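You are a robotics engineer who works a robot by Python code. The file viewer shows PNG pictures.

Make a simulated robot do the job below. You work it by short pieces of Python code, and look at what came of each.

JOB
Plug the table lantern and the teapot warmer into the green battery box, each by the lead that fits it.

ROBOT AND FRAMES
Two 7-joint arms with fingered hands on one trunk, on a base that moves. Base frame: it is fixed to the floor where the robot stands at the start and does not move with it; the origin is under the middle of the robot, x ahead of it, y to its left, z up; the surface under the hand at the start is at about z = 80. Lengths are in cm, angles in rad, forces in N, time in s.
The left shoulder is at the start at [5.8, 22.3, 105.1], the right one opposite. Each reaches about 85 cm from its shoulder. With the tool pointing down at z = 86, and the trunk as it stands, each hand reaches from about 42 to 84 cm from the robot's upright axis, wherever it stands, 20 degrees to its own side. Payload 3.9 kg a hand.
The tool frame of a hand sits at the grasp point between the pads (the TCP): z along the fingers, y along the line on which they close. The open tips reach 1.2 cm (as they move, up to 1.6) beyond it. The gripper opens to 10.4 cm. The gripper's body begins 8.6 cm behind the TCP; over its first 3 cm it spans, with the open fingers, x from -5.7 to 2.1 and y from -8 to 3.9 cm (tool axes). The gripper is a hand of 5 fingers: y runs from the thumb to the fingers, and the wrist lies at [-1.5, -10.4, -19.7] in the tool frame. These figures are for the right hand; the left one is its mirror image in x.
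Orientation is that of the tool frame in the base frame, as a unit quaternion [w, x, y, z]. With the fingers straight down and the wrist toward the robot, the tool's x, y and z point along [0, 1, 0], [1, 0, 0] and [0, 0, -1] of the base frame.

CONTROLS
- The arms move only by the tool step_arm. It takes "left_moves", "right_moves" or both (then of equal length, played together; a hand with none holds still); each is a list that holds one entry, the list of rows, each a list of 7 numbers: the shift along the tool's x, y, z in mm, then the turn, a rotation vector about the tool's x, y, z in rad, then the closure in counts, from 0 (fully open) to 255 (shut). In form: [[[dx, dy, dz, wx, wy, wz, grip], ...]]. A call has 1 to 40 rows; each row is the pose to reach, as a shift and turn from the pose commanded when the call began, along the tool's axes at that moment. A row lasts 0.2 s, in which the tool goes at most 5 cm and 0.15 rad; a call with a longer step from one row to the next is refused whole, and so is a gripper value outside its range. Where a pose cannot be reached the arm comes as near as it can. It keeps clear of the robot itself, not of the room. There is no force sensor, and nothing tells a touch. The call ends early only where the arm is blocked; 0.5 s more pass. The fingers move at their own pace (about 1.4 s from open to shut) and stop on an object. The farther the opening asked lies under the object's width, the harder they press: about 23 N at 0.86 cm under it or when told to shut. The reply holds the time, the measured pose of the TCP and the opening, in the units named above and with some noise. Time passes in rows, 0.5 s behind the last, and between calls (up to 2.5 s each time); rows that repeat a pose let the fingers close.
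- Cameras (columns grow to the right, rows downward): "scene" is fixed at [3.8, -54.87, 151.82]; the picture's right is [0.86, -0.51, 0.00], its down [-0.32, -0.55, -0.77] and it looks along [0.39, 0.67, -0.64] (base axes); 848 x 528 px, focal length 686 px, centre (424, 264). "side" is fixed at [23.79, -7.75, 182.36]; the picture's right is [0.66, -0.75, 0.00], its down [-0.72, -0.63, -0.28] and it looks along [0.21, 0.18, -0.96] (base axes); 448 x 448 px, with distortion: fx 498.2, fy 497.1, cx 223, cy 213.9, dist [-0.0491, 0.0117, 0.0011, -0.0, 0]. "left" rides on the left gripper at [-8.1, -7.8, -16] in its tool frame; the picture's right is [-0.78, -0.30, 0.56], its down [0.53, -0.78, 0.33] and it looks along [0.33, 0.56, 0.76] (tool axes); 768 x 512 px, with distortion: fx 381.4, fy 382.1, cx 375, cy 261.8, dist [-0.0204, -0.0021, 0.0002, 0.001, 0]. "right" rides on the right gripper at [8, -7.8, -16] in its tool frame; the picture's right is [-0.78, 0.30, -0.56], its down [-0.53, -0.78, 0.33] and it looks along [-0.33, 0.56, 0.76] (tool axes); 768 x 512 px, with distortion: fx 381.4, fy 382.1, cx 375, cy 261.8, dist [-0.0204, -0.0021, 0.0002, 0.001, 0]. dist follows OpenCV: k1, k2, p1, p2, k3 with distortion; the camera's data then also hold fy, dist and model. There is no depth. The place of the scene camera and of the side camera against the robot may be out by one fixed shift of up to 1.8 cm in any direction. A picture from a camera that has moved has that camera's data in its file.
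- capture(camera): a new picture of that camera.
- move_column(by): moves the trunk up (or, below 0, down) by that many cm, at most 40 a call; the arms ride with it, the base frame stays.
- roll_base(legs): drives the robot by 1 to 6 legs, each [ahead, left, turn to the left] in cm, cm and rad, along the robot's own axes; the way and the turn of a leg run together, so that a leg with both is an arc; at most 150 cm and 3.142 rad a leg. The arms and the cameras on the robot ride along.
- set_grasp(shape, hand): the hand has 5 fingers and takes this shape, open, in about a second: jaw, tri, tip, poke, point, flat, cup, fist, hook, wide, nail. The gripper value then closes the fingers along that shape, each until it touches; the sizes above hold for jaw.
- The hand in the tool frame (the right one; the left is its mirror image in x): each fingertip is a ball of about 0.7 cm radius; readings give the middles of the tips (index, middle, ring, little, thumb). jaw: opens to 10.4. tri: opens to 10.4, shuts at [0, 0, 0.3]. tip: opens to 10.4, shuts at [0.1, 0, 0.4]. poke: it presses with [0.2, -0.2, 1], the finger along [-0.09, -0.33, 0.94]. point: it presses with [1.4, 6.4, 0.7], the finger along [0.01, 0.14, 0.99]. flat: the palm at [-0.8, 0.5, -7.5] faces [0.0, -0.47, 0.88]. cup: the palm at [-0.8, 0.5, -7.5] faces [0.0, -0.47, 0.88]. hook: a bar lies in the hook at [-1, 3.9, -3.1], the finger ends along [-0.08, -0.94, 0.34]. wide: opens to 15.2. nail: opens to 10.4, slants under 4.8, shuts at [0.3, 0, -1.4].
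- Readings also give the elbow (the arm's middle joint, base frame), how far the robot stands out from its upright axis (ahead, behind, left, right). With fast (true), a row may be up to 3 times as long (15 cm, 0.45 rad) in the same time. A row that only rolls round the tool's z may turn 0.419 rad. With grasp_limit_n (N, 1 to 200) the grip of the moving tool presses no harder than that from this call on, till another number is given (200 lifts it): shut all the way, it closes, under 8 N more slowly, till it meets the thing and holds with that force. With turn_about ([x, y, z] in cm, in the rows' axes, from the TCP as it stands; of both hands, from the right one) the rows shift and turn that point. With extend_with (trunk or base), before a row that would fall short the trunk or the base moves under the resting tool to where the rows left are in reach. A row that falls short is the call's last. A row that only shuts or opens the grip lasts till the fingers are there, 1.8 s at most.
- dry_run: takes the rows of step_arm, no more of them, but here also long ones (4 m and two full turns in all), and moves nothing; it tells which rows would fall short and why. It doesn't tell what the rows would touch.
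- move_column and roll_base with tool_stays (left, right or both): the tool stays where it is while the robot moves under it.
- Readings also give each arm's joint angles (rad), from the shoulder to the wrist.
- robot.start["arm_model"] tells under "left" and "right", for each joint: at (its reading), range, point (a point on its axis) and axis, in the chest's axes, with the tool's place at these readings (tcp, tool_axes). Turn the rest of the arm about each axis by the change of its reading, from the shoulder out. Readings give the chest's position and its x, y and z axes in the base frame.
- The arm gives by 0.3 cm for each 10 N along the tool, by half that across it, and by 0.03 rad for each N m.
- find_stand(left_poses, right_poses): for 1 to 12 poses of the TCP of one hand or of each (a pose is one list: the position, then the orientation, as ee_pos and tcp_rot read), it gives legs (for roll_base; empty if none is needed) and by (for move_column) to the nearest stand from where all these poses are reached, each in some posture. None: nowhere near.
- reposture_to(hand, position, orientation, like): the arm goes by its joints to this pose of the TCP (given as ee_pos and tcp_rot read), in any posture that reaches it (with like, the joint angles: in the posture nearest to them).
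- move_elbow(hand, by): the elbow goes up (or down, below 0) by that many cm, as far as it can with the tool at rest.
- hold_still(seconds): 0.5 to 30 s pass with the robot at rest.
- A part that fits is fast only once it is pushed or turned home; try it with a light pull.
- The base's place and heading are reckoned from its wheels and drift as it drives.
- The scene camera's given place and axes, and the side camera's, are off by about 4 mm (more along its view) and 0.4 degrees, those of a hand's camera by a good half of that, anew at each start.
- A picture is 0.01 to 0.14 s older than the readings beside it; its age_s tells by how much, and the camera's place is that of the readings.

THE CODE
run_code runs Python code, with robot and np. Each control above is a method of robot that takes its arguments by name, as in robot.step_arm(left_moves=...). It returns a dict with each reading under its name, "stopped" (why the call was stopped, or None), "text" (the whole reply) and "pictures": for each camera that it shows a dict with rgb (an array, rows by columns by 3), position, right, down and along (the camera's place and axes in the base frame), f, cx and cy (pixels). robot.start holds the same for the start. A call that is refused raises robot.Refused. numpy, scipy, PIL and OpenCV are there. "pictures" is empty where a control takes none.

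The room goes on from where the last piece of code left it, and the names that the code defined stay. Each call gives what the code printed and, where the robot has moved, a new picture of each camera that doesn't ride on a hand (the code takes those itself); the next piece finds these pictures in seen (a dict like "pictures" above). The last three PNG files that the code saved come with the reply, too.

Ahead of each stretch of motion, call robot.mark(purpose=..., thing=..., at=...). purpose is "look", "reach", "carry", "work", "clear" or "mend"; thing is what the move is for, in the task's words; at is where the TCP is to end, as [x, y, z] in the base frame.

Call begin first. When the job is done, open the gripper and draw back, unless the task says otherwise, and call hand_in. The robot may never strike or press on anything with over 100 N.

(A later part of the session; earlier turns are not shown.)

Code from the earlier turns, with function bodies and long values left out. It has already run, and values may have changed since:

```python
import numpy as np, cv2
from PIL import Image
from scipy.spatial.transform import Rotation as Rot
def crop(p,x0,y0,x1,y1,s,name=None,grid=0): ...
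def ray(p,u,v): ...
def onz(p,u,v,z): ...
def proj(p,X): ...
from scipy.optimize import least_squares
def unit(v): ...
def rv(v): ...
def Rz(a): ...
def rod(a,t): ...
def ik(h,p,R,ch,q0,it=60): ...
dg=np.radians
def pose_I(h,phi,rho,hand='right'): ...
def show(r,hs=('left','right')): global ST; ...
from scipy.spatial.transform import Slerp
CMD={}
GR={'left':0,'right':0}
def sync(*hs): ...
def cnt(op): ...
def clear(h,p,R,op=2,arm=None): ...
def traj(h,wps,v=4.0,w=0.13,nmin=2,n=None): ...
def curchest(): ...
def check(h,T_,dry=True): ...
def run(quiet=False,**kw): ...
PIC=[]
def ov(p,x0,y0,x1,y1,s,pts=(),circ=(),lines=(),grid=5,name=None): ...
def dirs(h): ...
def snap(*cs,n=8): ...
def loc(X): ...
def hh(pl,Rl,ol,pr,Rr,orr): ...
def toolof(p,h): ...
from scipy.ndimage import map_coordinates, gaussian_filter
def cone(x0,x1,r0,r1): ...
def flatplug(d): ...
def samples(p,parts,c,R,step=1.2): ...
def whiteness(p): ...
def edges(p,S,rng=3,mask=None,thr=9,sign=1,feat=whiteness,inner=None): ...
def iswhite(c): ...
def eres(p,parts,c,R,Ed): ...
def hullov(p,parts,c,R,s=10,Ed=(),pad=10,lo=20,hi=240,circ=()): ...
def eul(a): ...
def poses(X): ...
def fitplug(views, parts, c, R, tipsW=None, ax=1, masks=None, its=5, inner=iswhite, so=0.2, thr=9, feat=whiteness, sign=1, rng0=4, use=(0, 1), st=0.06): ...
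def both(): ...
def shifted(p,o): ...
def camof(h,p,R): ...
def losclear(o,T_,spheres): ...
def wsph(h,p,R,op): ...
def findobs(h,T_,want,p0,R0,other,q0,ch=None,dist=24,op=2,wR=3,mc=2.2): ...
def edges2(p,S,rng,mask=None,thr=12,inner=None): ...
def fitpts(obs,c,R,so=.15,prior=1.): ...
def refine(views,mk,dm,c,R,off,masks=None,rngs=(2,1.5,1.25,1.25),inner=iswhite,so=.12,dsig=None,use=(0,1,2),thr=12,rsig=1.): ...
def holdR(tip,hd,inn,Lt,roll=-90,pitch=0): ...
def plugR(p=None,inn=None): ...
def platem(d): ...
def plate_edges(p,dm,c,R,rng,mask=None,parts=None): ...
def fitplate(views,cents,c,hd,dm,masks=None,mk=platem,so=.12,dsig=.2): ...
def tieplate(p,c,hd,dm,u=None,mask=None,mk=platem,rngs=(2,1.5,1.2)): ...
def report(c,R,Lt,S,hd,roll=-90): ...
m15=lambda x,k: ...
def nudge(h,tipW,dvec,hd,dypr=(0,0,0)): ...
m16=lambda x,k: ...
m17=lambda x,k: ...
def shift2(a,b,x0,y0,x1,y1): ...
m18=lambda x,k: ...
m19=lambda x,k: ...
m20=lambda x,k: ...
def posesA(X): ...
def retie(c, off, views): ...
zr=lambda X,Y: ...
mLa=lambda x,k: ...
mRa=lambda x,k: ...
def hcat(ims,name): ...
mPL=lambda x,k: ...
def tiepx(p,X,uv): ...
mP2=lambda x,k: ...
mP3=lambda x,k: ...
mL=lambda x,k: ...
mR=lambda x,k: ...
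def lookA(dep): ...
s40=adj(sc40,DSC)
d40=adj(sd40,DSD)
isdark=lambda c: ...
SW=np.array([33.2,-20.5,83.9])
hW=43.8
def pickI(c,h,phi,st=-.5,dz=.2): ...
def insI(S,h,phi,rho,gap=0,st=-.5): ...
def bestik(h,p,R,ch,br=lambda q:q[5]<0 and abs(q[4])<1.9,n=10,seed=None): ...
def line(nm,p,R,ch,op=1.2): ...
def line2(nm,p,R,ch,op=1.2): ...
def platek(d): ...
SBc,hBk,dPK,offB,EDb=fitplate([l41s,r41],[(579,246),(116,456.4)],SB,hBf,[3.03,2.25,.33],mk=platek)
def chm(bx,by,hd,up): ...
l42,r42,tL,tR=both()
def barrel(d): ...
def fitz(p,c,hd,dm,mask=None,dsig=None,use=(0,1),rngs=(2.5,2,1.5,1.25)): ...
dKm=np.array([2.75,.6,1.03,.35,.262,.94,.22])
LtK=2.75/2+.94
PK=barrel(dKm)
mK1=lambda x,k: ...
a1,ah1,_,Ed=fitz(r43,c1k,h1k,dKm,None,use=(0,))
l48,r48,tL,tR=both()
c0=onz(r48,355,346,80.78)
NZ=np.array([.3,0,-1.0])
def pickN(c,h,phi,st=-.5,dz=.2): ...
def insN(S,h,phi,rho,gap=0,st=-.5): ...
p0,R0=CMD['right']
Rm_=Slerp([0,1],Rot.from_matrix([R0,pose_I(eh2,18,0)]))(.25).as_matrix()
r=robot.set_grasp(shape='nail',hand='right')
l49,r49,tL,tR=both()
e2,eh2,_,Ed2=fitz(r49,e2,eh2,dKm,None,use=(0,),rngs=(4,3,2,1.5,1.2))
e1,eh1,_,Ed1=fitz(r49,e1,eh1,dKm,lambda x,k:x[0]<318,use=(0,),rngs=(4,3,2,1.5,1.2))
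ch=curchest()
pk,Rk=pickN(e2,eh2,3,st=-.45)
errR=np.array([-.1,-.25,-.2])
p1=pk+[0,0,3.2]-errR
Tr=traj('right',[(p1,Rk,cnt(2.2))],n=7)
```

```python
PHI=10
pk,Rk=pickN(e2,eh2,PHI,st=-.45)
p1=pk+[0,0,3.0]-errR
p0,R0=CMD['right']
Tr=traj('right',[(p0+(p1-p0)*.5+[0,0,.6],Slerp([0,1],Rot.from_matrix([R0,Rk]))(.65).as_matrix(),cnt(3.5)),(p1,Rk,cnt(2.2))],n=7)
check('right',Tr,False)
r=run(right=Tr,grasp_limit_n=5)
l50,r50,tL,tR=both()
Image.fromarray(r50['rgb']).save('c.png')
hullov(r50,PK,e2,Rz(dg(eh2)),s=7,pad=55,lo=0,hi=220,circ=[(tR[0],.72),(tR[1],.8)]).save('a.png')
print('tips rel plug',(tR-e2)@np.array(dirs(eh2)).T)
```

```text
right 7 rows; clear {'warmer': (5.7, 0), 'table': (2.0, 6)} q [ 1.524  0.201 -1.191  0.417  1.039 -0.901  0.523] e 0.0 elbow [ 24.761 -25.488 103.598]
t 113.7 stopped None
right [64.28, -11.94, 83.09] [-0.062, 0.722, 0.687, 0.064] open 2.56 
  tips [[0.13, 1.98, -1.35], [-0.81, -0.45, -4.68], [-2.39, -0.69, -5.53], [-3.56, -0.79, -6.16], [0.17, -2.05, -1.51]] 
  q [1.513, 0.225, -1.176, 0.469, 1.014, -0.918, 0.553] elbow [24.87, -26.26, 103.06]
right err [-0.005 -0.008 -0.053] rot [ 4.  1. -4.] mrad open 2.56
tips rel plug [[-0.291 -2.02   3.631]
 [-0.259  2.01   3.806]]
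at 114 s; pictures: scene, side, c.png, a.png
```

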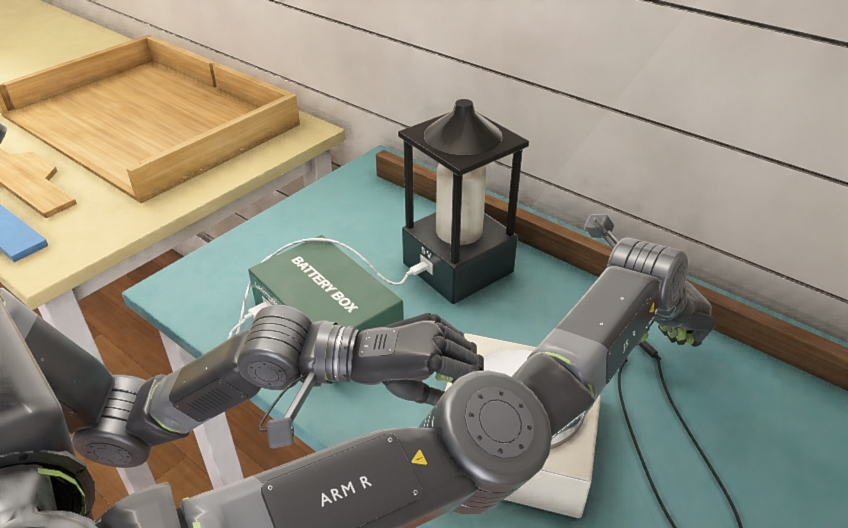

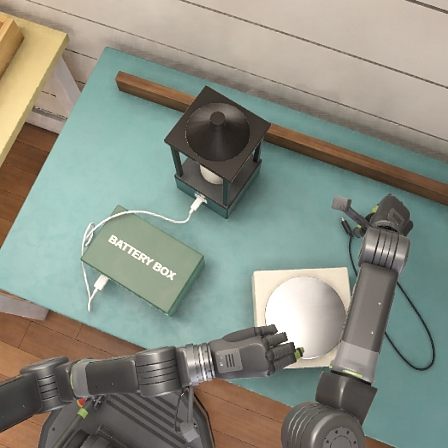

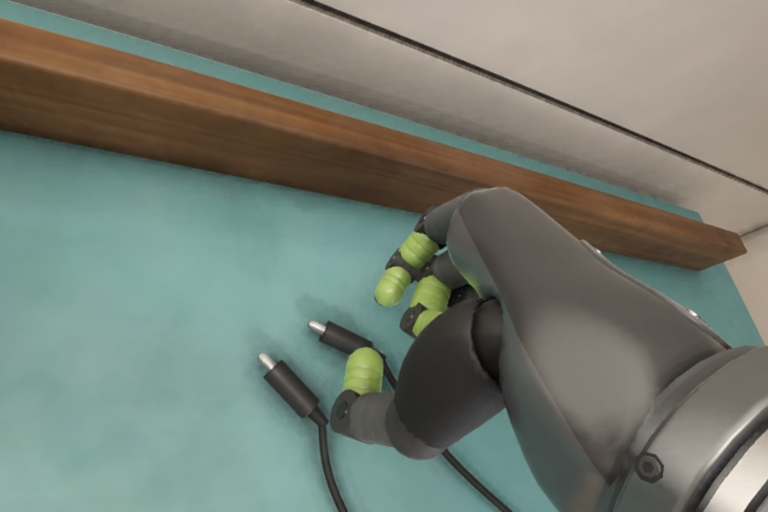

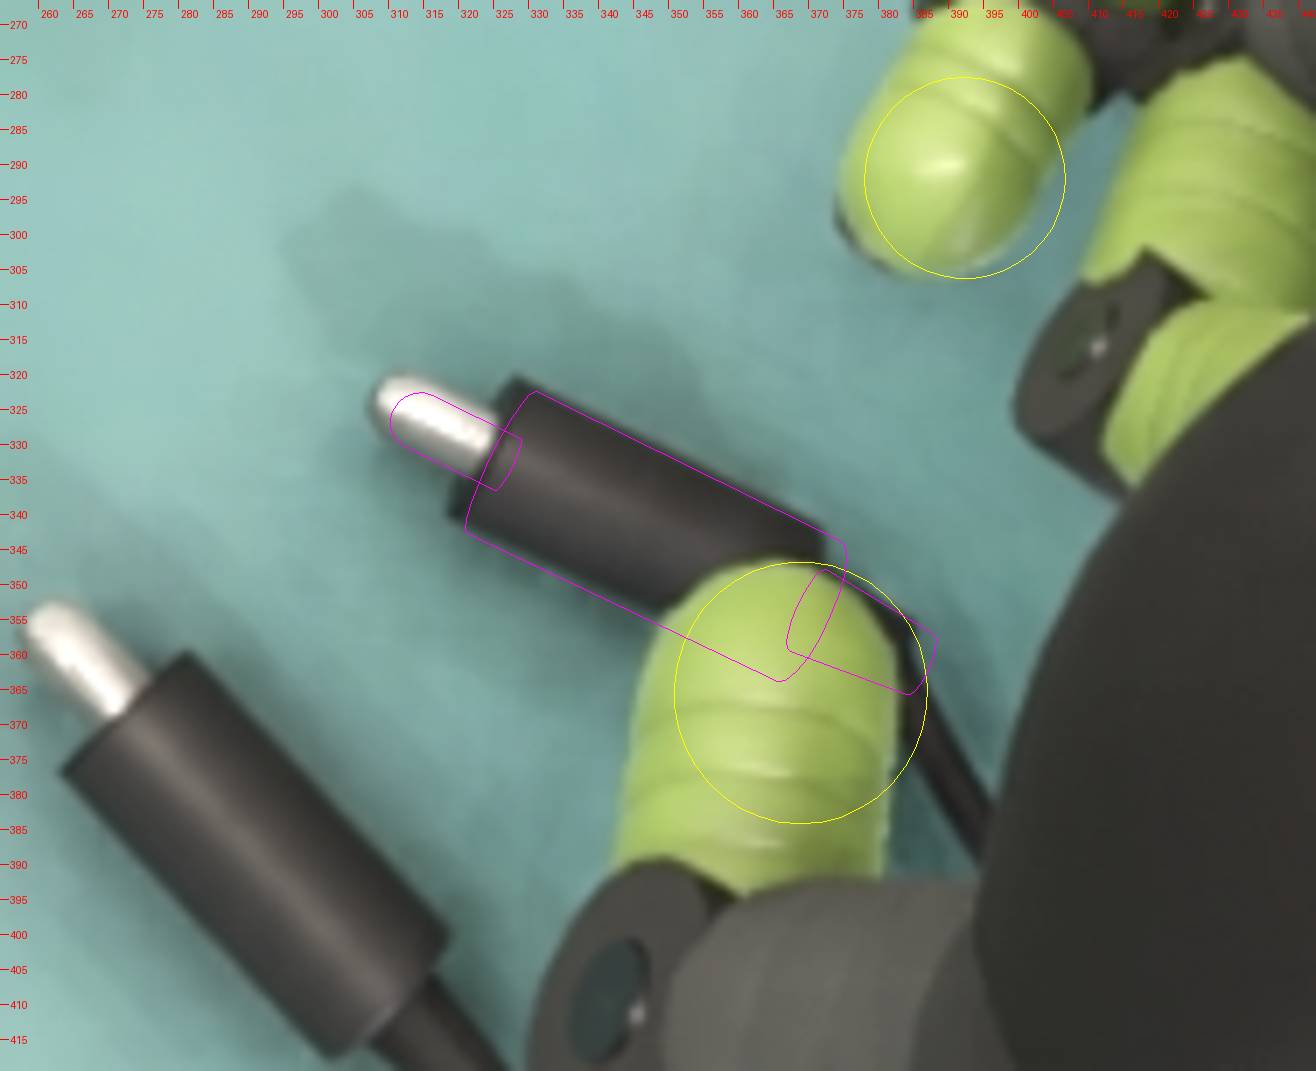

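```python
pt,Rt=toolof(r50,'right')
def intool(p,u,v,x):
    pt,Rt=toolof(p,'right');a,r_=ray(p,u,v);a=Rt.T@(a-pt);r_=Rt.T@r_;return a+r_*(x-a[0])/r_[0]
for x in(.9,1.1,1.3): print('thumb IP',intool(r50,342,409,x))
print('thumb tip',intool(r50,364,363,.17),'index tip',intool(r50,387.5,292,.13))
f2,fh2,_,Ed2=fitz(r50,e2,eh2,dKm,lambda x,k:x[0]<346 or x[1]<343,use=(0,),rngs=(4,3,2,1.5,1.2))
f1,fh1,_,Ed1=fitz(r50,e1,eh1,dKm,None,use=(0,),rngs=(4,3,2,1.5,1.2))
print('tips rel plug',(tR-f2)@np.array(dirs(fh2)).T)
D2=np.array(dirs(fh2))
print('K1 body rear, relief end rel K2',(f1-1.375*dirs(fh1)[0]-f2)@D2.T,(f1-2.4*dirs(fh1)[0]-f2)@D2.T,(onz(r50,325,460,80.4)-f2)@D2.T,'K2 cable',(onz(r50,392,380,80.4)-f2)@D2.T)
print('IP rel K2',(pt+Rt@(intool(r50,342,409,1.1)-[.95,0,0])-f2)@D2.T)
```

```text
thumb IP [ 0.9   -4.326 -1.882]
thumb IP [ 1.1   -4.424 -2.28 ]
thumb IP [ 1.3   -4.522 -2.677]
thumb tip [ 0.17  -1.87  -0.998] index tip [ 0.13   2.137 -0.857]
fitz [ 64.267 -11.422  80.78 ] hd 87.62 [2.75  0.6   1.03  0.35  0.262 0.94  0.22 ] 78 med 0.06
fitz [60.909 -9.519 80.78 ] hd 65.38 [2.75  0.6   1.03  0.35  0.262 0.94  0.22 ] 113 med 0.06
tips rel plug [[-0.489 -1.97   3.631]
 [-0.443  2.06   3.806]]
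K1 body rear, relief end rel K2 [0.49  3.955 0.   ] [-0.459  4.343  0.   ] [-1.193  5.767 -0.38 ] K2 cable [-3.415  0.75  -0.38 ]
IP rel K2 [-0.577  4.433  4.567]
at 114 s; pictures: none, as the robot has not moved
```

```python
p0,R0=CMD['right'];d_,l_,u_=D2
mid=tR.mean(0);Q=rod(u_,dg(3))
p2=mid+Q@(p0-mid)+np.array([-.33,-.17,-3.85])@D2;R2=Q@R0
Tr=traj('right',[(p2+[0,0,1.5],R2,211),(p2,R2,211)],n=6)
check('right',Tr,False)
r=run(right=Tr)
l51,r51,tL,tR=both()
g2,gh2,_,Ed2=fitz(r51,f2,fh2,dKm,lambda x,k:x[0]<352,use=(0,),rngs=(4,3,2,1.5,1.2))
print('tips rel plug',(tR-g2)@np.array(dirs(gh2)).T,'err',toolof(PIC[r51['id']],'right')[0]-p2)
hullov(r51,PK,g2,Rz(dg(gh2)),s=7,pad=55,lo=0,hi=220,Ed=Ed2,circ=[(tR[0],.72),(tR[1],.8)]).save('a.png')
```

```text
right 6 rows; clear {'warmer': (3.9, 5), 'table': (-1.8, 5)} q [ 1.51   0.084 -1.103  0.127  1.119 -0.775  0.251] e 0.002 elbow [ 24.373 -21.729 103.257]
t 115.5 stopped None
right [64.45, -12.16, 79.17] [-0.06, 0.704, 0.705, 0.06] open 1.88 
  tips [[0.32, 1.65, -1.44], [-0.92, -0.4, -4.74], [-2.39, -0.69, -5.53], [-3.64, -0.77, -6.09], [0.25, -1.68, -1.44]] 
  q [1.511, 0.084, -1.14, 0.124, 1.152, -0.775, 0.258] elbow [24.18, -21.32, 103.65]
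right err [ 0.007  0.104 -0.123] rot [-5. -0. -6.] mrad open 1.88
fitz [ 64.153 -11.443  80.78 ] hd 87.31 [2.75  0.6   1.03  0.35  0.262 0.94  0.22 ] 30 med 0.07
tips rel plug [[-0.443 -1.903 -0.069]
 [-0.669  1.42  -0.075]] err [-0.063  0.221 -0.053]
at 116 s; pictures: scene, side, a.png
```

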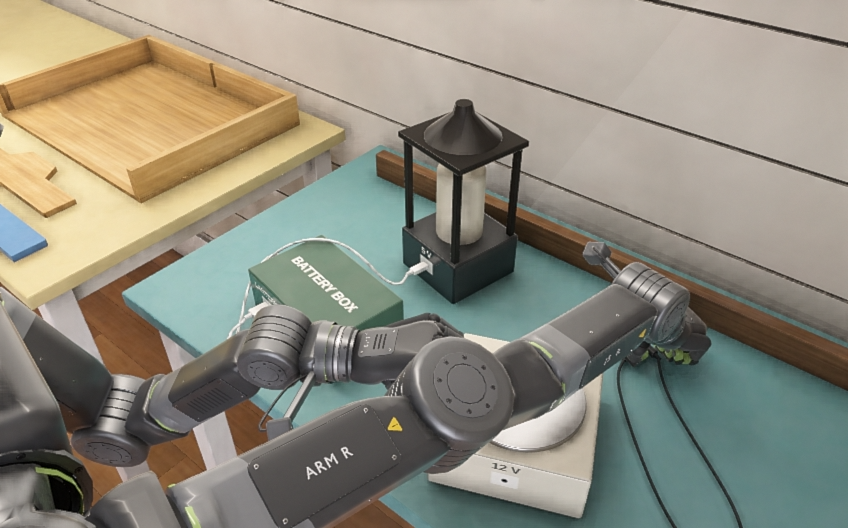

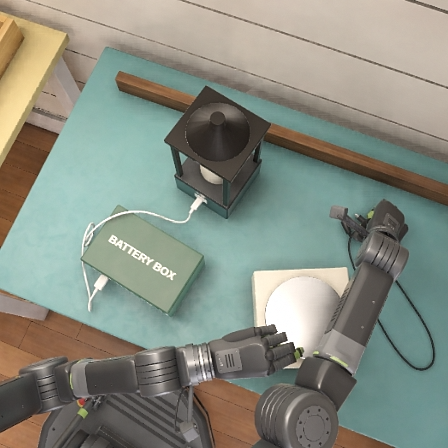

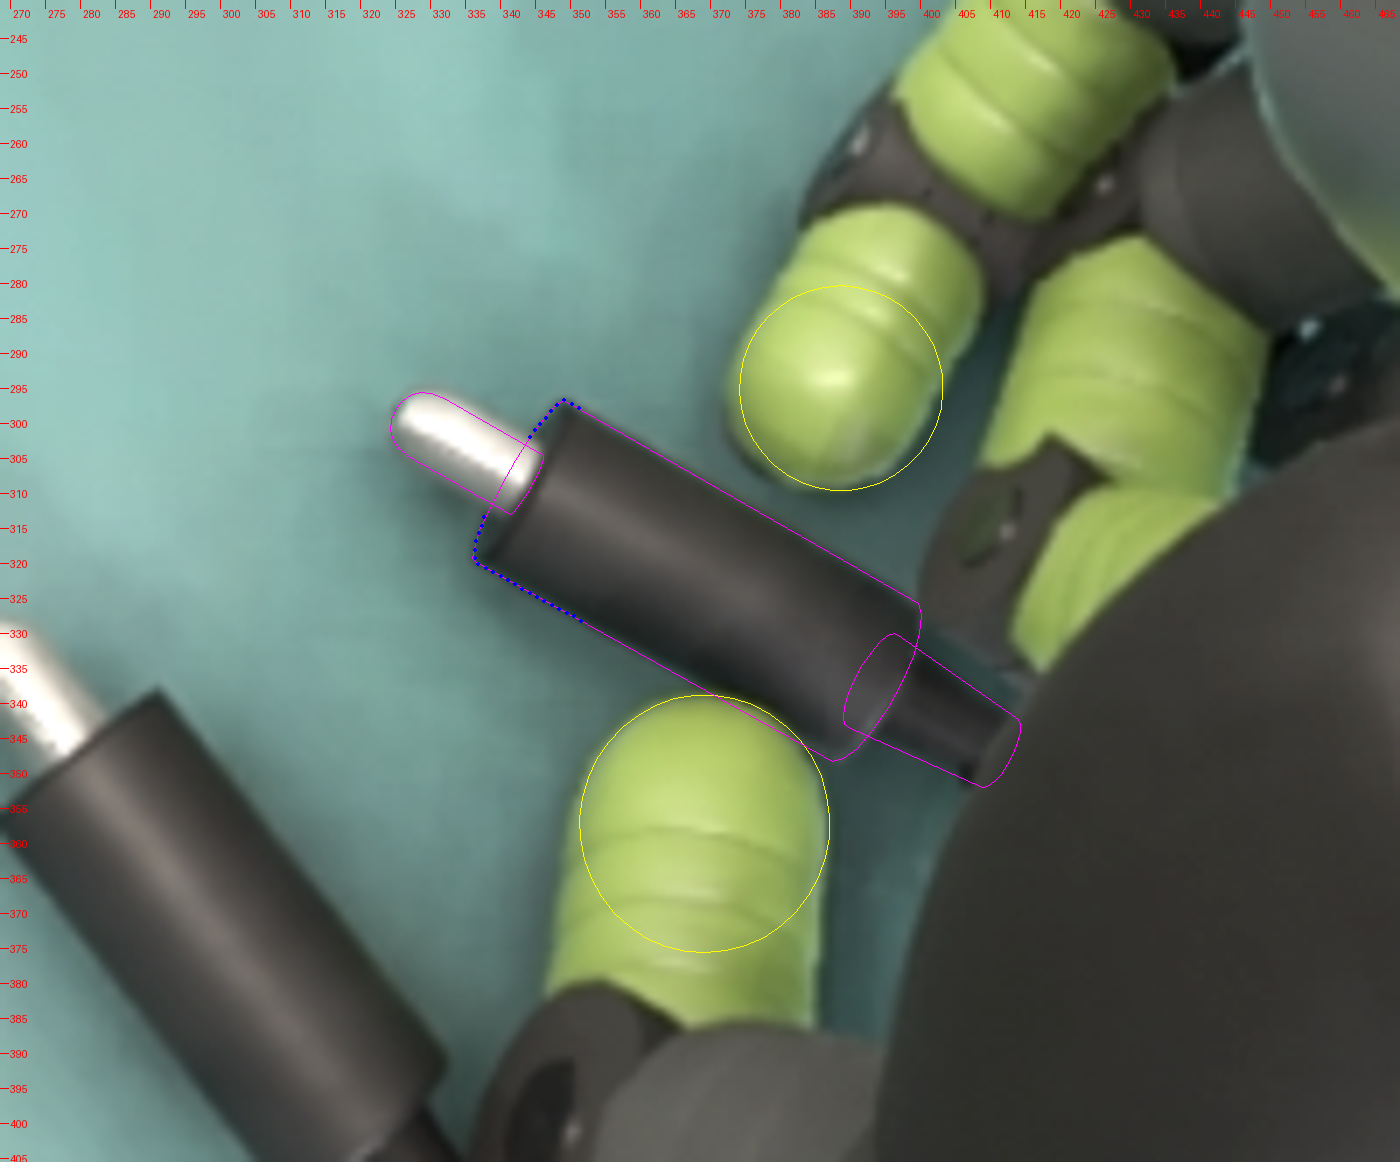

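```python
p0,R0=CMD['right'];D2=np.array(dirs(gh2));d_,l_,u_=D2
mid=tR.mean(0);Q=rod(l_,dg(-3))
p3=mid+Q@(p0-mid)+np.array([-.1,.1,-.33])@D2;R3=Q@R0
print('phi',np.degrees(np.arccos(-R3[2,2])))
Tr=[(p3,R3,211),(p3,R3,255)]
check('right',Tr)
r=run(right=Tr,grasp_limit_n=5)
l52,r52,tL,tR=both()
print('tips rel plug',(tR-g2)@D2.T,'err',toolof(PIC[r52['id']],'right')[0]-p3)
hullov(r52,PK,g2,Rz(dg(gh2)),s=7,pad=45,lo=0,hi=220,circ=[(tR[0],.72),(tR[1],.8)]).save('a.png')
```

```text
phi 12.99658875113989
right 2 rows; clear {'warmer': (3.6, 1), 'table': (-2.1, 1)} q [ 1.483  0.129 -1.117  0.195  1.175 -0.765  0.266] e 0.0 elbow [ 24.368 -23.235 102.489]
every row is in reach
right fingertips at the last pose, as now bent (base frame): [[66.0, -12.2, 80.4], [64.0, -14.1, 83.3], [63.7, -15.9, 83.7], [63.6, -17.1, 84.1], [62.7, -12.4, 80.5]]
t 116.4 stopped None
right [64.47, -12.14, 79.19] [-0.079, 0.7, 0.705, 0.082] open 1.04 
  tips [[0.41, 1.06, -1.41], [-0.92, -0.4, -4.74], [-2.39, -0.69, -5.53], [-3.64, -0.77, -6.09], [0.13, -1.29, -1.6]] 
  q [1.478, 0.166, -1.138, 0.278, 1.155, -0.785, 0.328] elbow [24.41, -24.0, 102.12]
right err [0.128 0.145 0.238] rot [ 1. -2. -1.] mrad open 1.04
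tips rel plug [[-0.476 -1.409 -0.136]
 [-0.907  0.923 -0.026]] err [0.144 0.215 0.221]
at 116 s; pictures: scene, side, a.png
```

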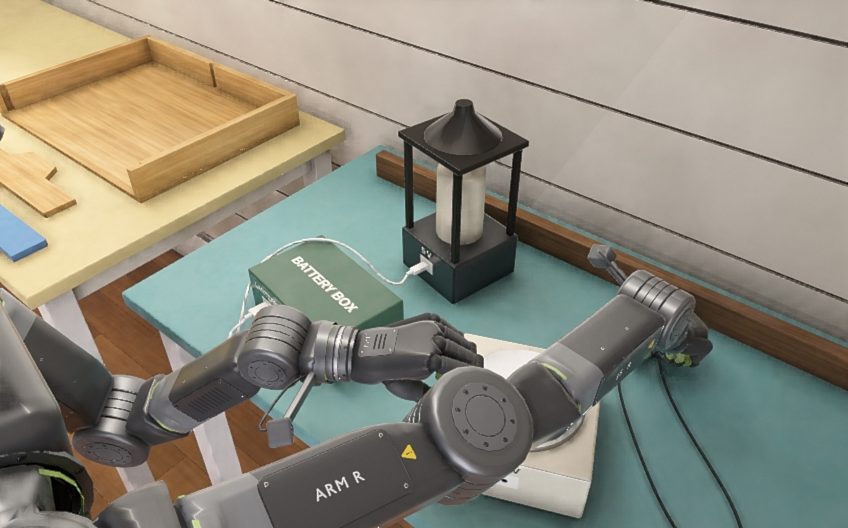

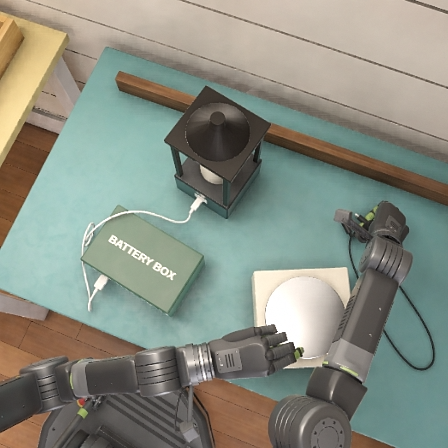

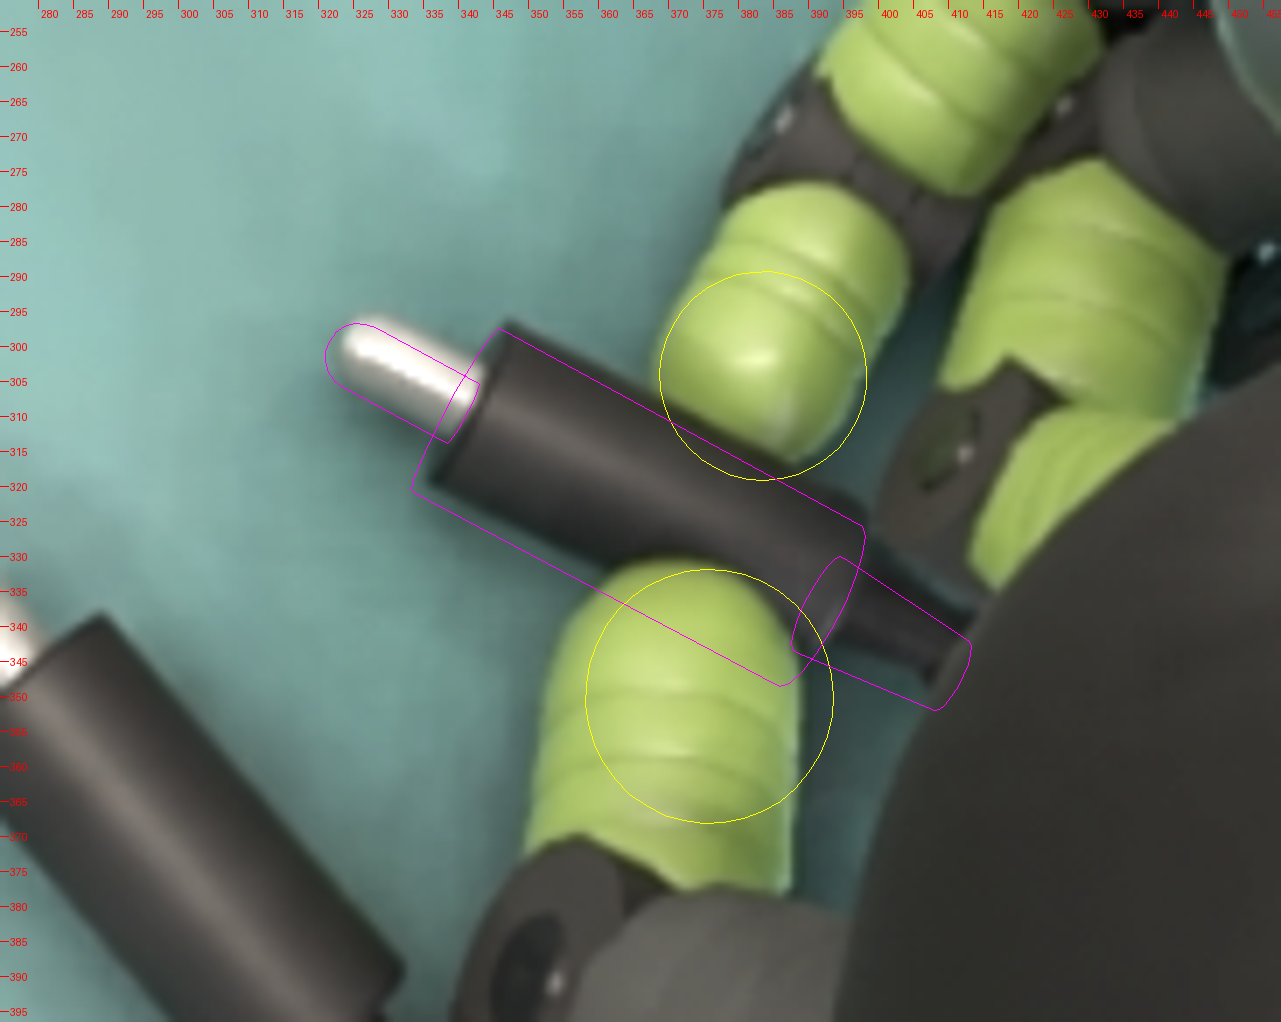

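```python
pt,Rt=toolof(r52,'right')
h2,hh2,_,Ed2=fitz(r52,g2-.2*l_,gh2+3,dKm,lambda x,k:x[0]<358 or (x[0]<366 and x[1]<312),use=(0,),rngs=(3,2,1.5,1.2))
inK=(Rt.T@(h2-pt),Rt.T@Rz(dg(hh2)));print(inK)
robot.mark(purpose='carry',thing='outer plug of the black lead to the teapot warmer',at=list(insN(SW,hW,13,30,1.)[0]))
r=run(right=[(p3+[0,0,z],R3,255) for z in(.5,1.2,2.0,2.7)])
l53,r53,tL,tR=both();pt,Rt=toolof(r53,'right')
hullov(r53,PK,pt+Rt@inK[0],Rt@inK[1],s=7,pad=45,lo=0,hi=220,circ=[(tR[0],.72),(tR[1],.8)]).save('a.png')
```

```text
fitz [ 64.283 -11.496  80.78 ] hd 89.07 [2.75  0.6   1.03  0.35  0.262 0.94  0.22 ] 51 med 0.06
(array([ 0.921, -0.193, -1.439]), array([[ 0.974,  0.019,  0.224],
       [ 0.018, -1.   ,  0.005],
       [ 0.224, -0.001, -0.975]]))
t 117.7 stopped None
right [64.44, -12.2, 81.6] [-0.079, 0.701, 0.704, 0.079] open 0.78 
  tips [[0.3, 0.94, -1.32], [-0.86, -0.48, -5.46], [-2.57, -0.56, -6.2], [-3.58, -0.65, -6.67], [0.16, -1.33, -1.5]] 
  q [1.494, 0.227, -1.15, 0.412, 1.119, -0.855, 0.415] elbow [24.44, -26.02, 102.72]
right err [ 0.098  0.085 -0.052] rot [-3.  2. -3.] mrad open 0.78
at 118 s; pictures: scene, side, a.png
```

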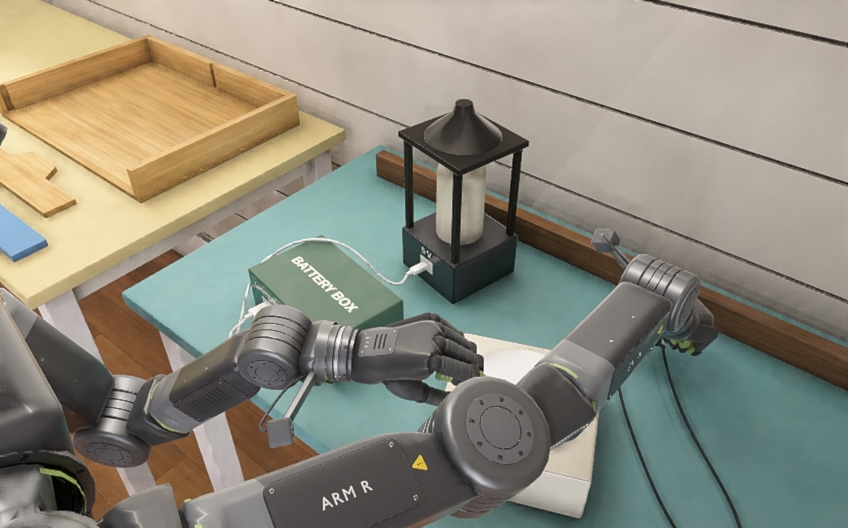

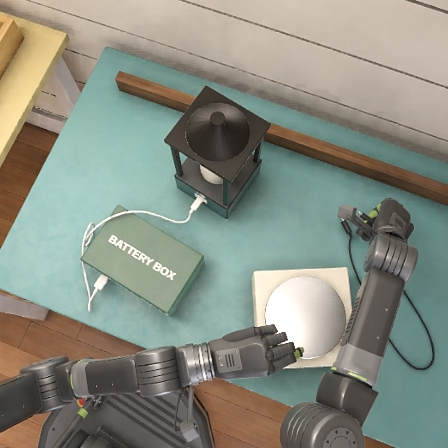

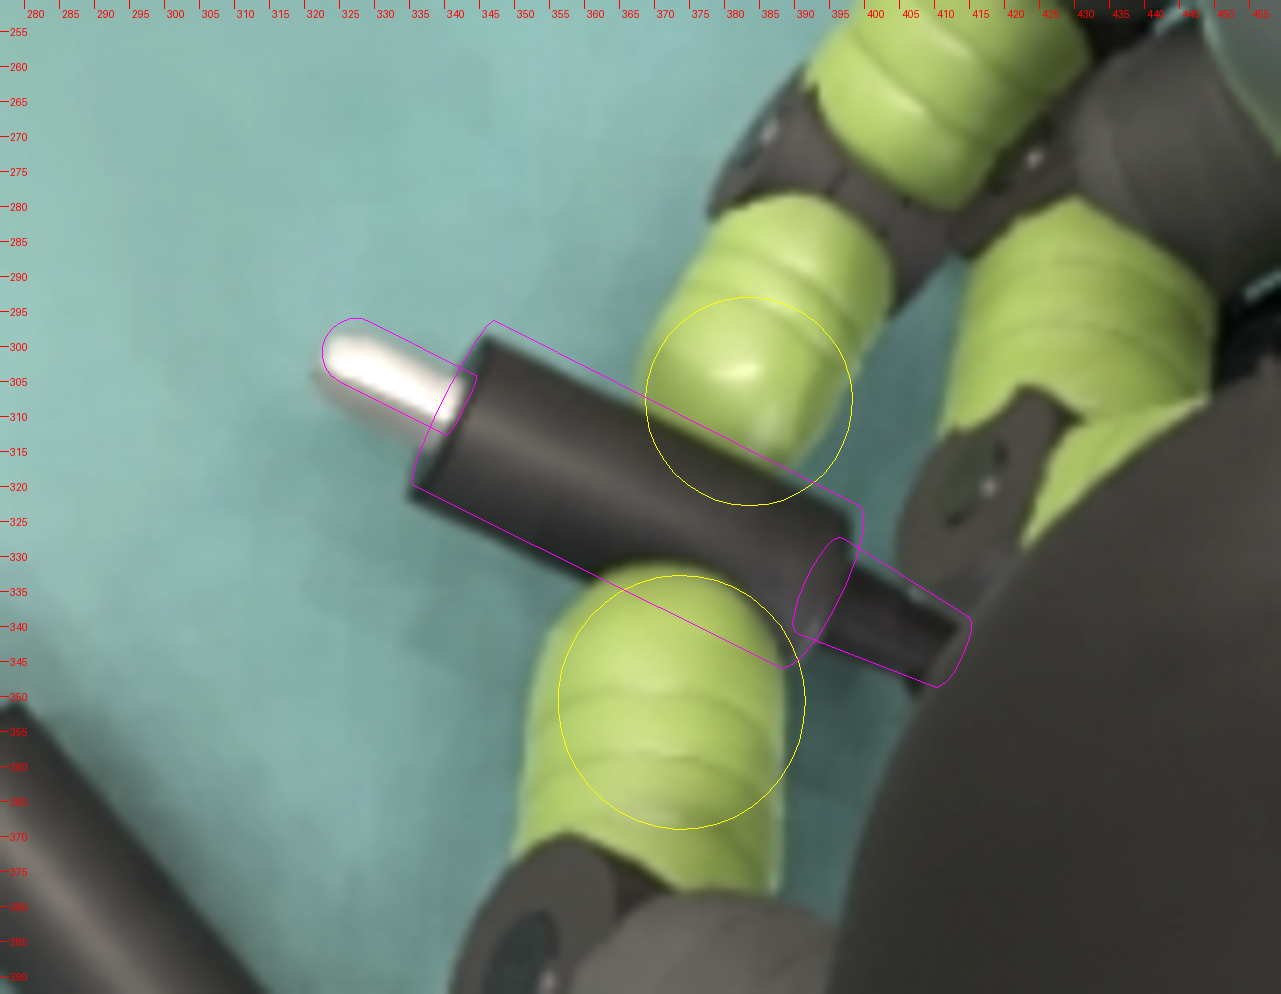

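```python
def inhand(p,inn,mask,dm=None,rngs=(3,2,1.5,1.2),zsig=.15,rsig=.06,use=(0,1)):
    dm=dKm if dm is None else dm
    pt,Rt=toolof(p,'right');c=pt+Rt@inn[0];R=Rt@inn[1];c0,R0=c.copy(),R.copy();v=unit(c-p['position']);P_=barrel(dm)
    for rng in rngs:
        Ed=edges2(p,[q for q in samples(p,P_,c,R) if q[0] in use],rng,mask,12,isdark)
        def f(x):
            R2=R@rv([0,x[3],x[4]]);return np.r_[eres(p,P_,x[:3],R2,Ed)/.4,(x[:3]-c0)@v/zsig,(R2[:,0]-R0[:,0])@v/rsig]
        s=least_squares(f,np.r_[c,0,0],loss='cauchy',f_scale=1.5);c=s.x[:3];R=R@rv([0,s.x[3],s.x[4]])
    inn=(Rt.T@(c-pt),Rt.T@R);print('in hand',inn[0],'axis',inn[1][:,0],'phi %.1f'%np.degrees(np.arcsin(inn[1][2,0])),len(Ed),'med %.2f'%(np.median(np.abs(s.fun))*.4));return inn,c,R,Ed
mH=lambda x,k:(x[0]<358 or (x[0]<365 and x[1]<312) or 391<x[0]<408)
inK2,c,R,Ed=inhand(r53,inK,mH)
hullov(r53,PK,c,R,s=9,pad=15,lo=0,hi=200,Ed=Ed).save('a.png')
def holdK(tip,hd,inn,rho,pitch=0):
    ax=inn[1][:,0];up_=unit(np.cross(ax,[0,-1.,0]));B=np.stack([ax,np.cross(up_,ax),up_],1)
    R=Rz(dg(hd))@rod([0,1,0],dg(pitch))@rod([1,0,0],dg(rho))@B.T
    return np.array(tip)-R@(inn[0]+LtK*ax),R
SWc,hWf,_,offW,EDw=fitplate([l42,s40],[(551.5,401.2),(503.8,480.1)],SW,hW,dPK,mk=platek,dsig=.01)
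dW,lW,_=dirs(hW)
pI,RI=holdK(SWc+.94*dW,hW,inK2,30);print('home',clear('right',pI+RI@[0,0,-1.7],RI,4),hh(*CMD['left'],2,pI,RI,4))
p5,R5=holdK(SWc-3.3*dW+[0,0,.2],hW,inK2,30)
p0,R0=CMD['right'];sl=Slerp([0,1],Rot.from_matrix([R0,R5]));S_=lambda t:sl(t).as_matrix()
Tr=traj('right',[((63,-15,88),S_(.1)),((53,-27,98),S_(.45)),((40,-33.5,96),S_(.8)),((30.5,-29.5,87.5),S_(.98)),(p5,R5)],v=2.6,w=.08)
check('right',Tr);print([hh(*CMD['left'],2,b[0],b[1],4)[0] for b in Tr[::2]],p5)
q=np.array(ST['right_joint angles'])
for p,R,g in Tr[::3]:
    q,e,pts=ik('right',p,R,curchest(),q);print(p.round(1),q.round(2),pts[3].round())
```

```text
in hand [ 0.831 -0.179 -1.226] axis [ 0.991 -0.045  0.123] phi 7.1 84 med 0.09
plate [ 33.177 -20.6    84.089] hd 42.49 [3.034 2.255 0.324] med 0.1 [32, 33]
[[ 0.028 -0.029  0.015]
 [-0.028  0.029 -0.015]]
home {'box': np.float64(25.77049879310212), 'lbase': np.float64(32.332429633187566), 'roof': np.float64(27.564375152548344), 'cone': np.float64(31.729649077457974), 'candle': np.float64(31.728967839869593), 'post': np.float64(28.275521355514467), 'warmer': np.float64(1.4401645221750832), 'table': np.float64(1.9310062462707094), 'strip': np.float64(41.700850711382465), 'wall': np.float64(47.02044702439983), 'yellow': np.float64(74.10717260380707)} (4.23, array([-0.4  ,  2.714, -3.7  ]), array([ -1.5  ,  -7.6  , -15.967]))
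right 26 rows; clear {'warmer': (5.3, 25), 'table': (1.4, 0)} q [ 1.275  1.181 -1.19   2.135  1.285 -1.62   2.002] e 0.0 elbow [ 10.635 -53.297 103.19 ]
every row is in reach
right fingertips at the last pose, as now bent (base frame): [[29.4, -25.5, 83.8], [28.7, -27.1, 87.9], [27.6, -28.3, 88.6], [26.8, -29.1, 89.0], [28.1, -24.1, 85.1]]
[15.61, 16.57, 17.95, 19.81, 20.17, 18.51, 16.83, 15.63, 14.62, 12.93, 11.91, 9.97, 5.72] [ 28.265 -24.574  83.073]
[ 64.3 -12.6  82.5] [ 1.5   0.23 -1.15  0.42  1.12 -0.87  0.42] [ 25. -27. 103.]
[ 62.9 -15.3  88.4] [ 1.57  0.37 -1.17  0.65  1.1  -1.07  0.6 ] [ 25. -31. 105.]
[ 59.6 -20.   93.9] [ 1.63  0.54 -1.16  0.88  1.11 -1.29  0.77] [ 24. -36. 107.]
[ 54.9 -25.3  97.6] [ 1.66  0.71 -1.13  1.1   1.16 -1.48  0.91] [ 21. -42. 108.]
[ 49.2 -29.7  97.7] [ 1.63  0.89 -1.11  1.33  1.22 -1.63  1.09] [ 18. -47. 108.]
[ 42.  -33.2  96.5] [ 1.56  1.09 -1.07  1.59  1.31 -1.73  1.3 ] [ 14. -51. 107.]
[ 35.8 -32.7  93.5] [ 1.47  1.22 -1.07  1.83  1.39 -1.74  1.53] [ 10. -54. 106.]
[ 30.8 -29.8  87.9] [ 1.35  1.28 -1.11  2.04  1.38 -1.66  1.79] [  9. -55. 105.]
[ 28.4 -25.3  83.6] [ 1.28  1.2  -1.17  2.13  1.3  -1.62  1.98] [ 10. -54. 103.]
at 118 s; pictures: scene, side, a.png
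```

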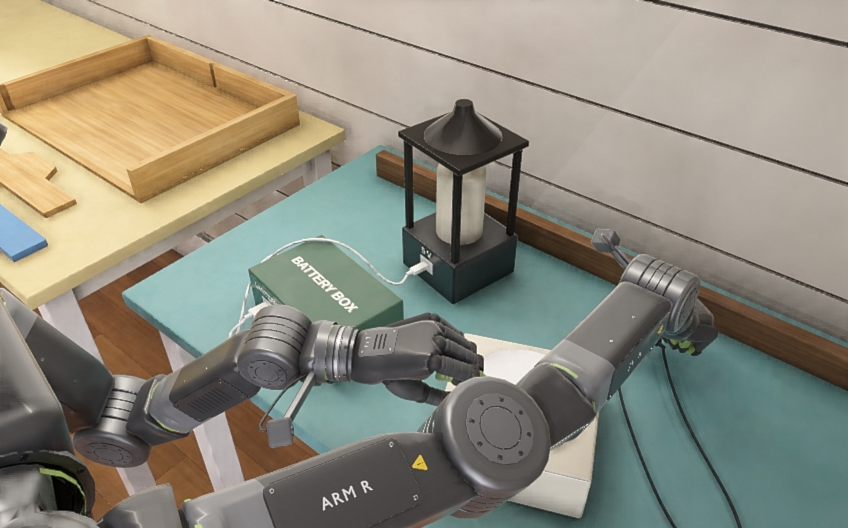

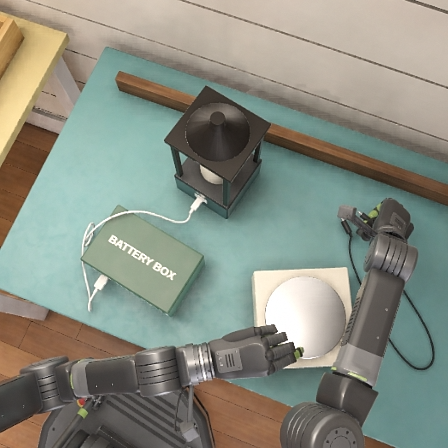

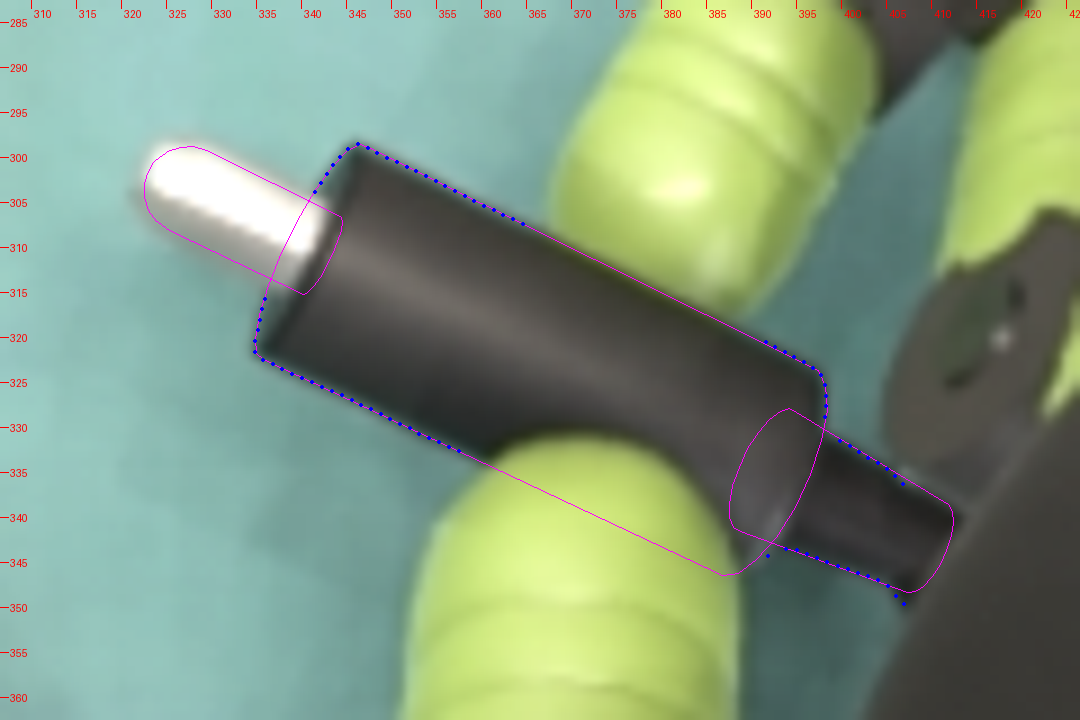

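```python
r=run(right=Tr)
l54,r54,tL,tR=both();pt,Rt=toolof(r54,'right')
c,R=pt+Rt@inK2[0],Rt@inK2[1]
hcat([hullov(l54,PK,c,R,s=7,pad=30,lo=0,hi=220),hullov(r54,PK,c,R,s=7,pad=30,lo=0,hi=240)],'a.png')
Image.fromarray(r54['rgb']).save('c.png');Image.fromarray(l54['rgb']).save('b.png')
```

```text
t 123.2 stopped None
right [28.35, -24.59, 83.45] [-0.26, 0.909, 0.322, -0.046] open 0.77 
  tips [[0.3, 0.94, -1.32], [-0.86, -0.48, -5.46], [-2.46, -0.62, -6.08], [-3.58, -0.71, -6.61], [0.26, -1.32, -1.55]] 
  q [1.283, 1.18, -1.175, 2.14, 1.3, -1.639, 2.007] elbow [10.85, -52.93, 103.14]
right err [ 0.085 -0.016  0.377] rot [ 2.  3. -5.] mrad open 0.77
at 123 s; pictures: scene, side, a.png, c.png, b.png
```

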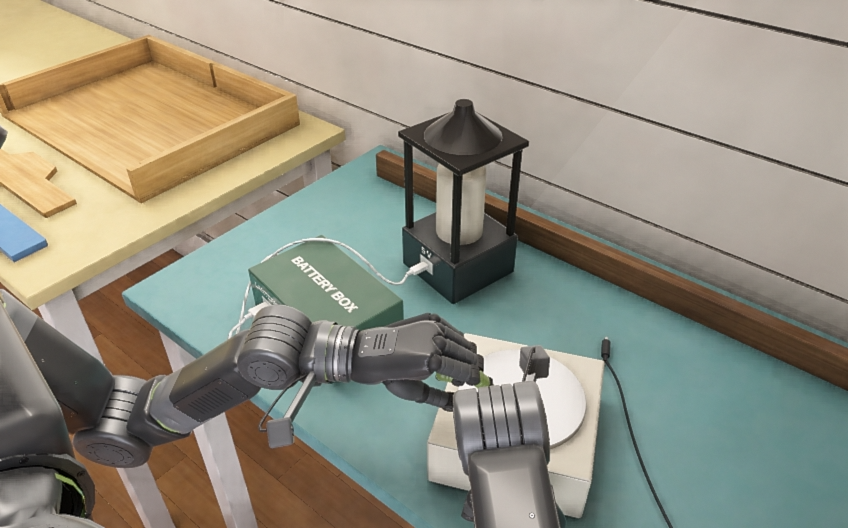

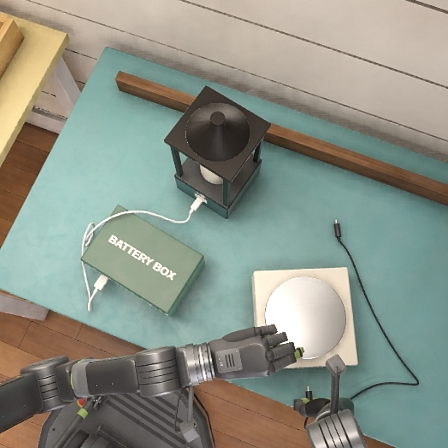

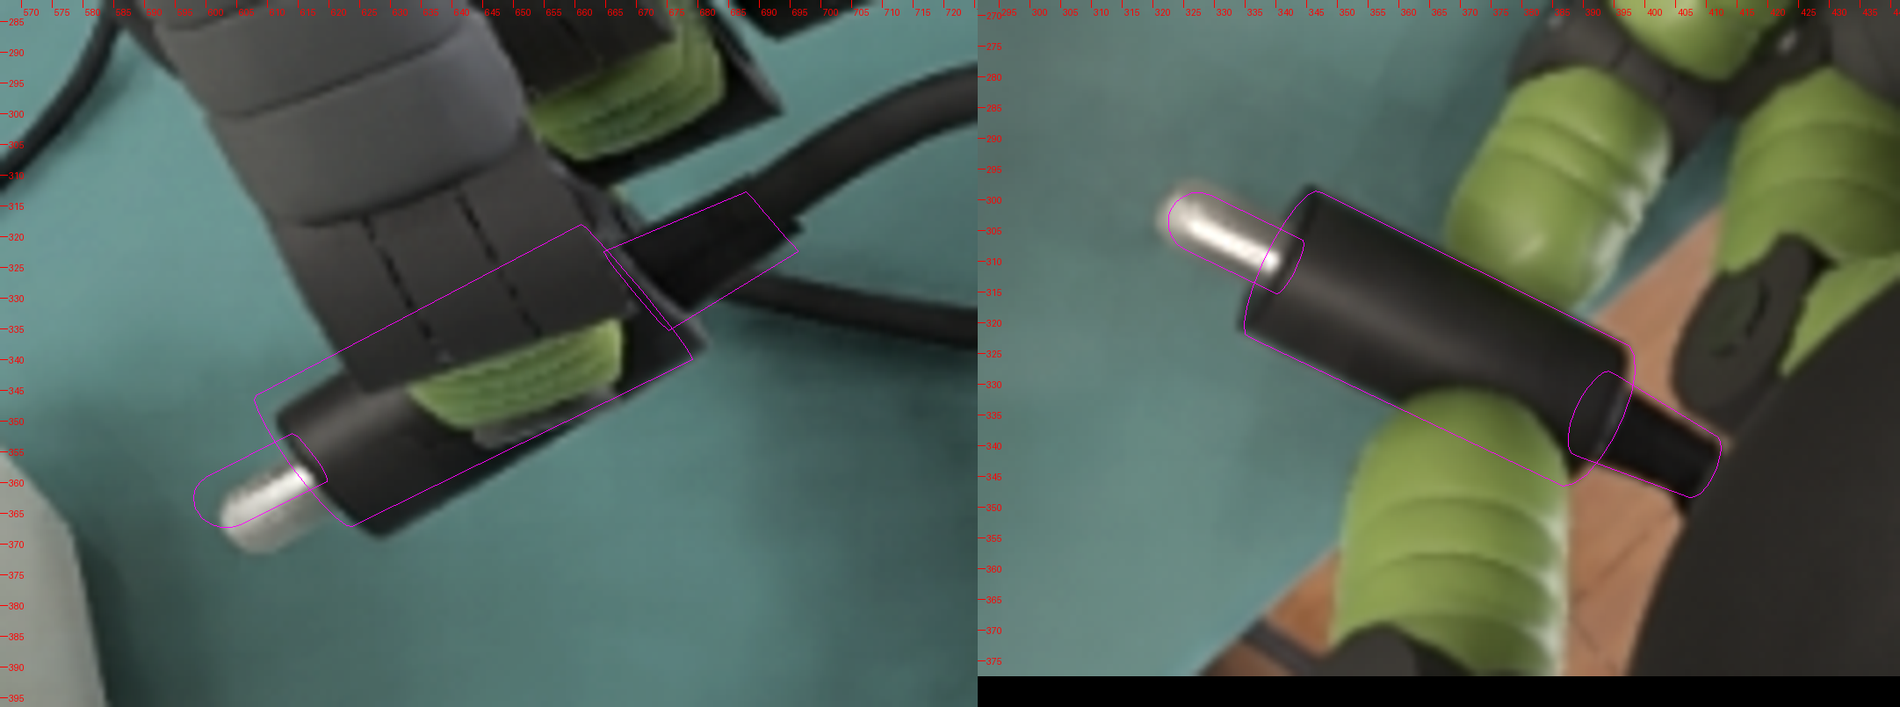

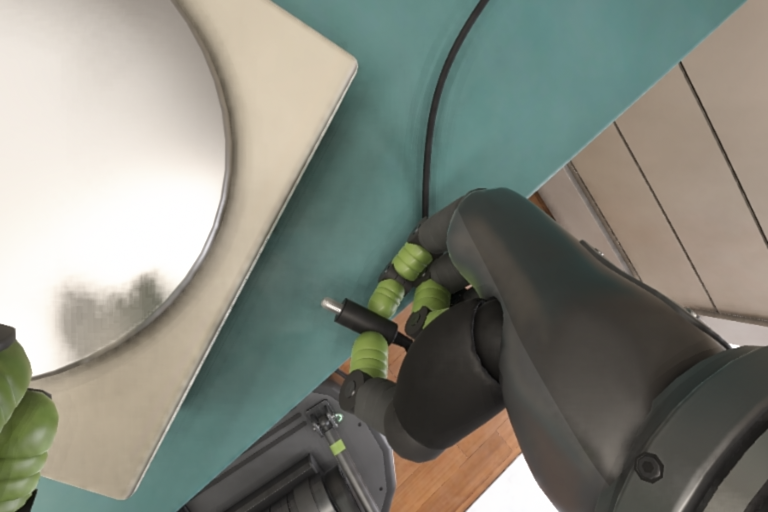

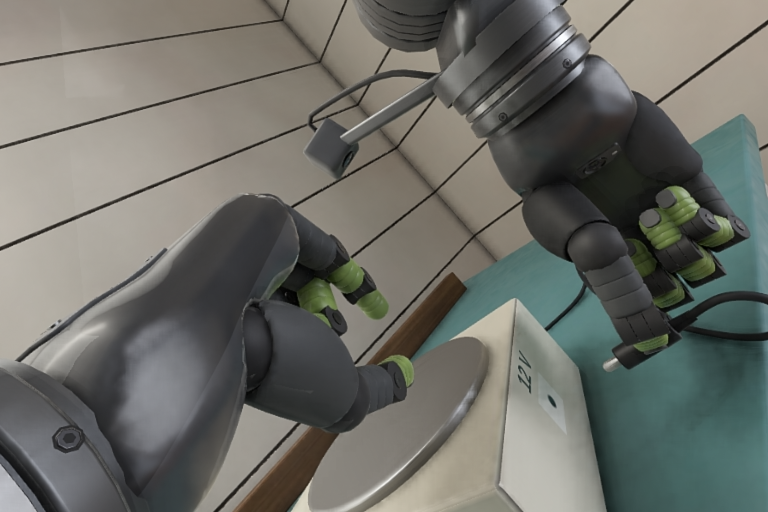

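```python
def lineedge(p,A,B,n=40,rng=4,sign=1):
    F=p['rgb'].astype(float);F=F[...,0]-.6*F[...,1]+.3*F.mean(2);out=[]
    X=A+np.linspace(0,1,n)[:,None]*(B-A);U=proj(p,X);T_=proj(p,X+unit(B-A)*.1)-U
    for u,t in zip(U,T_):
        if not(6<u[0]<p['rgb'].shape[1]-7 and 6<u[1]<p['rgb'].shape[0]-7):continue
        nr=unit(np.array([t[1],-t[0]]));ts=np.arange(-rng-1,rng+1.01,.25);Y=u+ts[:,None]*nr
        f=map_coordinates(F,[Y[:,1],Y[:,0]],order=1);g=np.abs(f[4:]-f[:-4]);tt=ts[2:-2];m=int(np.argmax(g))
        if g[m]<5 or m<2 or m>len(g)-3:continue
        a,b=max(m-5,0),min(m+6,len(g));w=np.clip(g[a:b]-.4*g[m],0,None);out.append(u+nr*(w*tt[a:b]).sum()/w.sum())
    return np.array(out)
def wartop(p,S,hd,zt=87.48,w=8.87,show_=None,rl=((.5,2.2),(.5,5))):
    for rng in(7,3):
        D=np.array(dirs(hd));W=lambda a,l:np.r_[(S+a*D[0]+l*D[1])[:2],zt]
        E_=[lineedge(p,W(0,-w+.6),W(0,w-.6),70,rng),lineedge(p,W(rl[0][0],w),W(rl[0][1],w),20,rng),lineedge(p,W(rl[1][0],-w),W(rl[1][1],-w),30,rng)]
        X=[np.array([onz(p,*u,zt) for u in e]) for e in E_]
        def f(x):
            D=np.array(dirs(x[2]));c=np.r_[x[:2],zt]
            return np.r_[(X[0]-c)@D[0],(X[1]-c)@D[1]-x[3],(X[2]-c)@D[1]+x[3]]/.02
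        s=least_squares(f,[*S[:2],hd,w],loss='cauchy');S=np.r_[s.x[:2],S[2]];hd,w=s.x[2:]
    print('top',S,'hd %.2f w %.3f'%(hd,w),[len(x) for x in X],'med %.3f'%(np.median(np.abs(s.fun))*.02));return S,hd,w,np.concatenate(X)
Sr,hr,wr,X=wartop(r54,SWc,hW)
ov(r54,40,0,440,512,3,pts=X[::2],grid=20,name='a.png')
sc54,sd54=snap('scene','side')
Ss,hs_,ws,Xs=wartop(s40,SWc,hW,rl=((.5,15),(.5,15)));Sd,hd_,wd,Xd=wartop(d40,SWc,hW,rl=((.5,15),(.5,15)))
a=ov(r54,215,235,285,335,9,pts=[Sr]);b=ov(l54,520,350,640,445,9,pts=[SWc]);hcat([a,b],'b.png')
```

```text
top [ 33.31  -20.439  84.089] hd 43.55 w 8.849 [70, 20, 19] med 0.003
top [ 33.197 -20.583  84.089] hd 43.78 w 8.918 [64, 15, 30] med 0.027
top [ 33.133 -20.59   84.089] hd 43.61 w 8.912 [70, 20, 30] med 0.016
at 123 s; pictures: a.png, b.png
```

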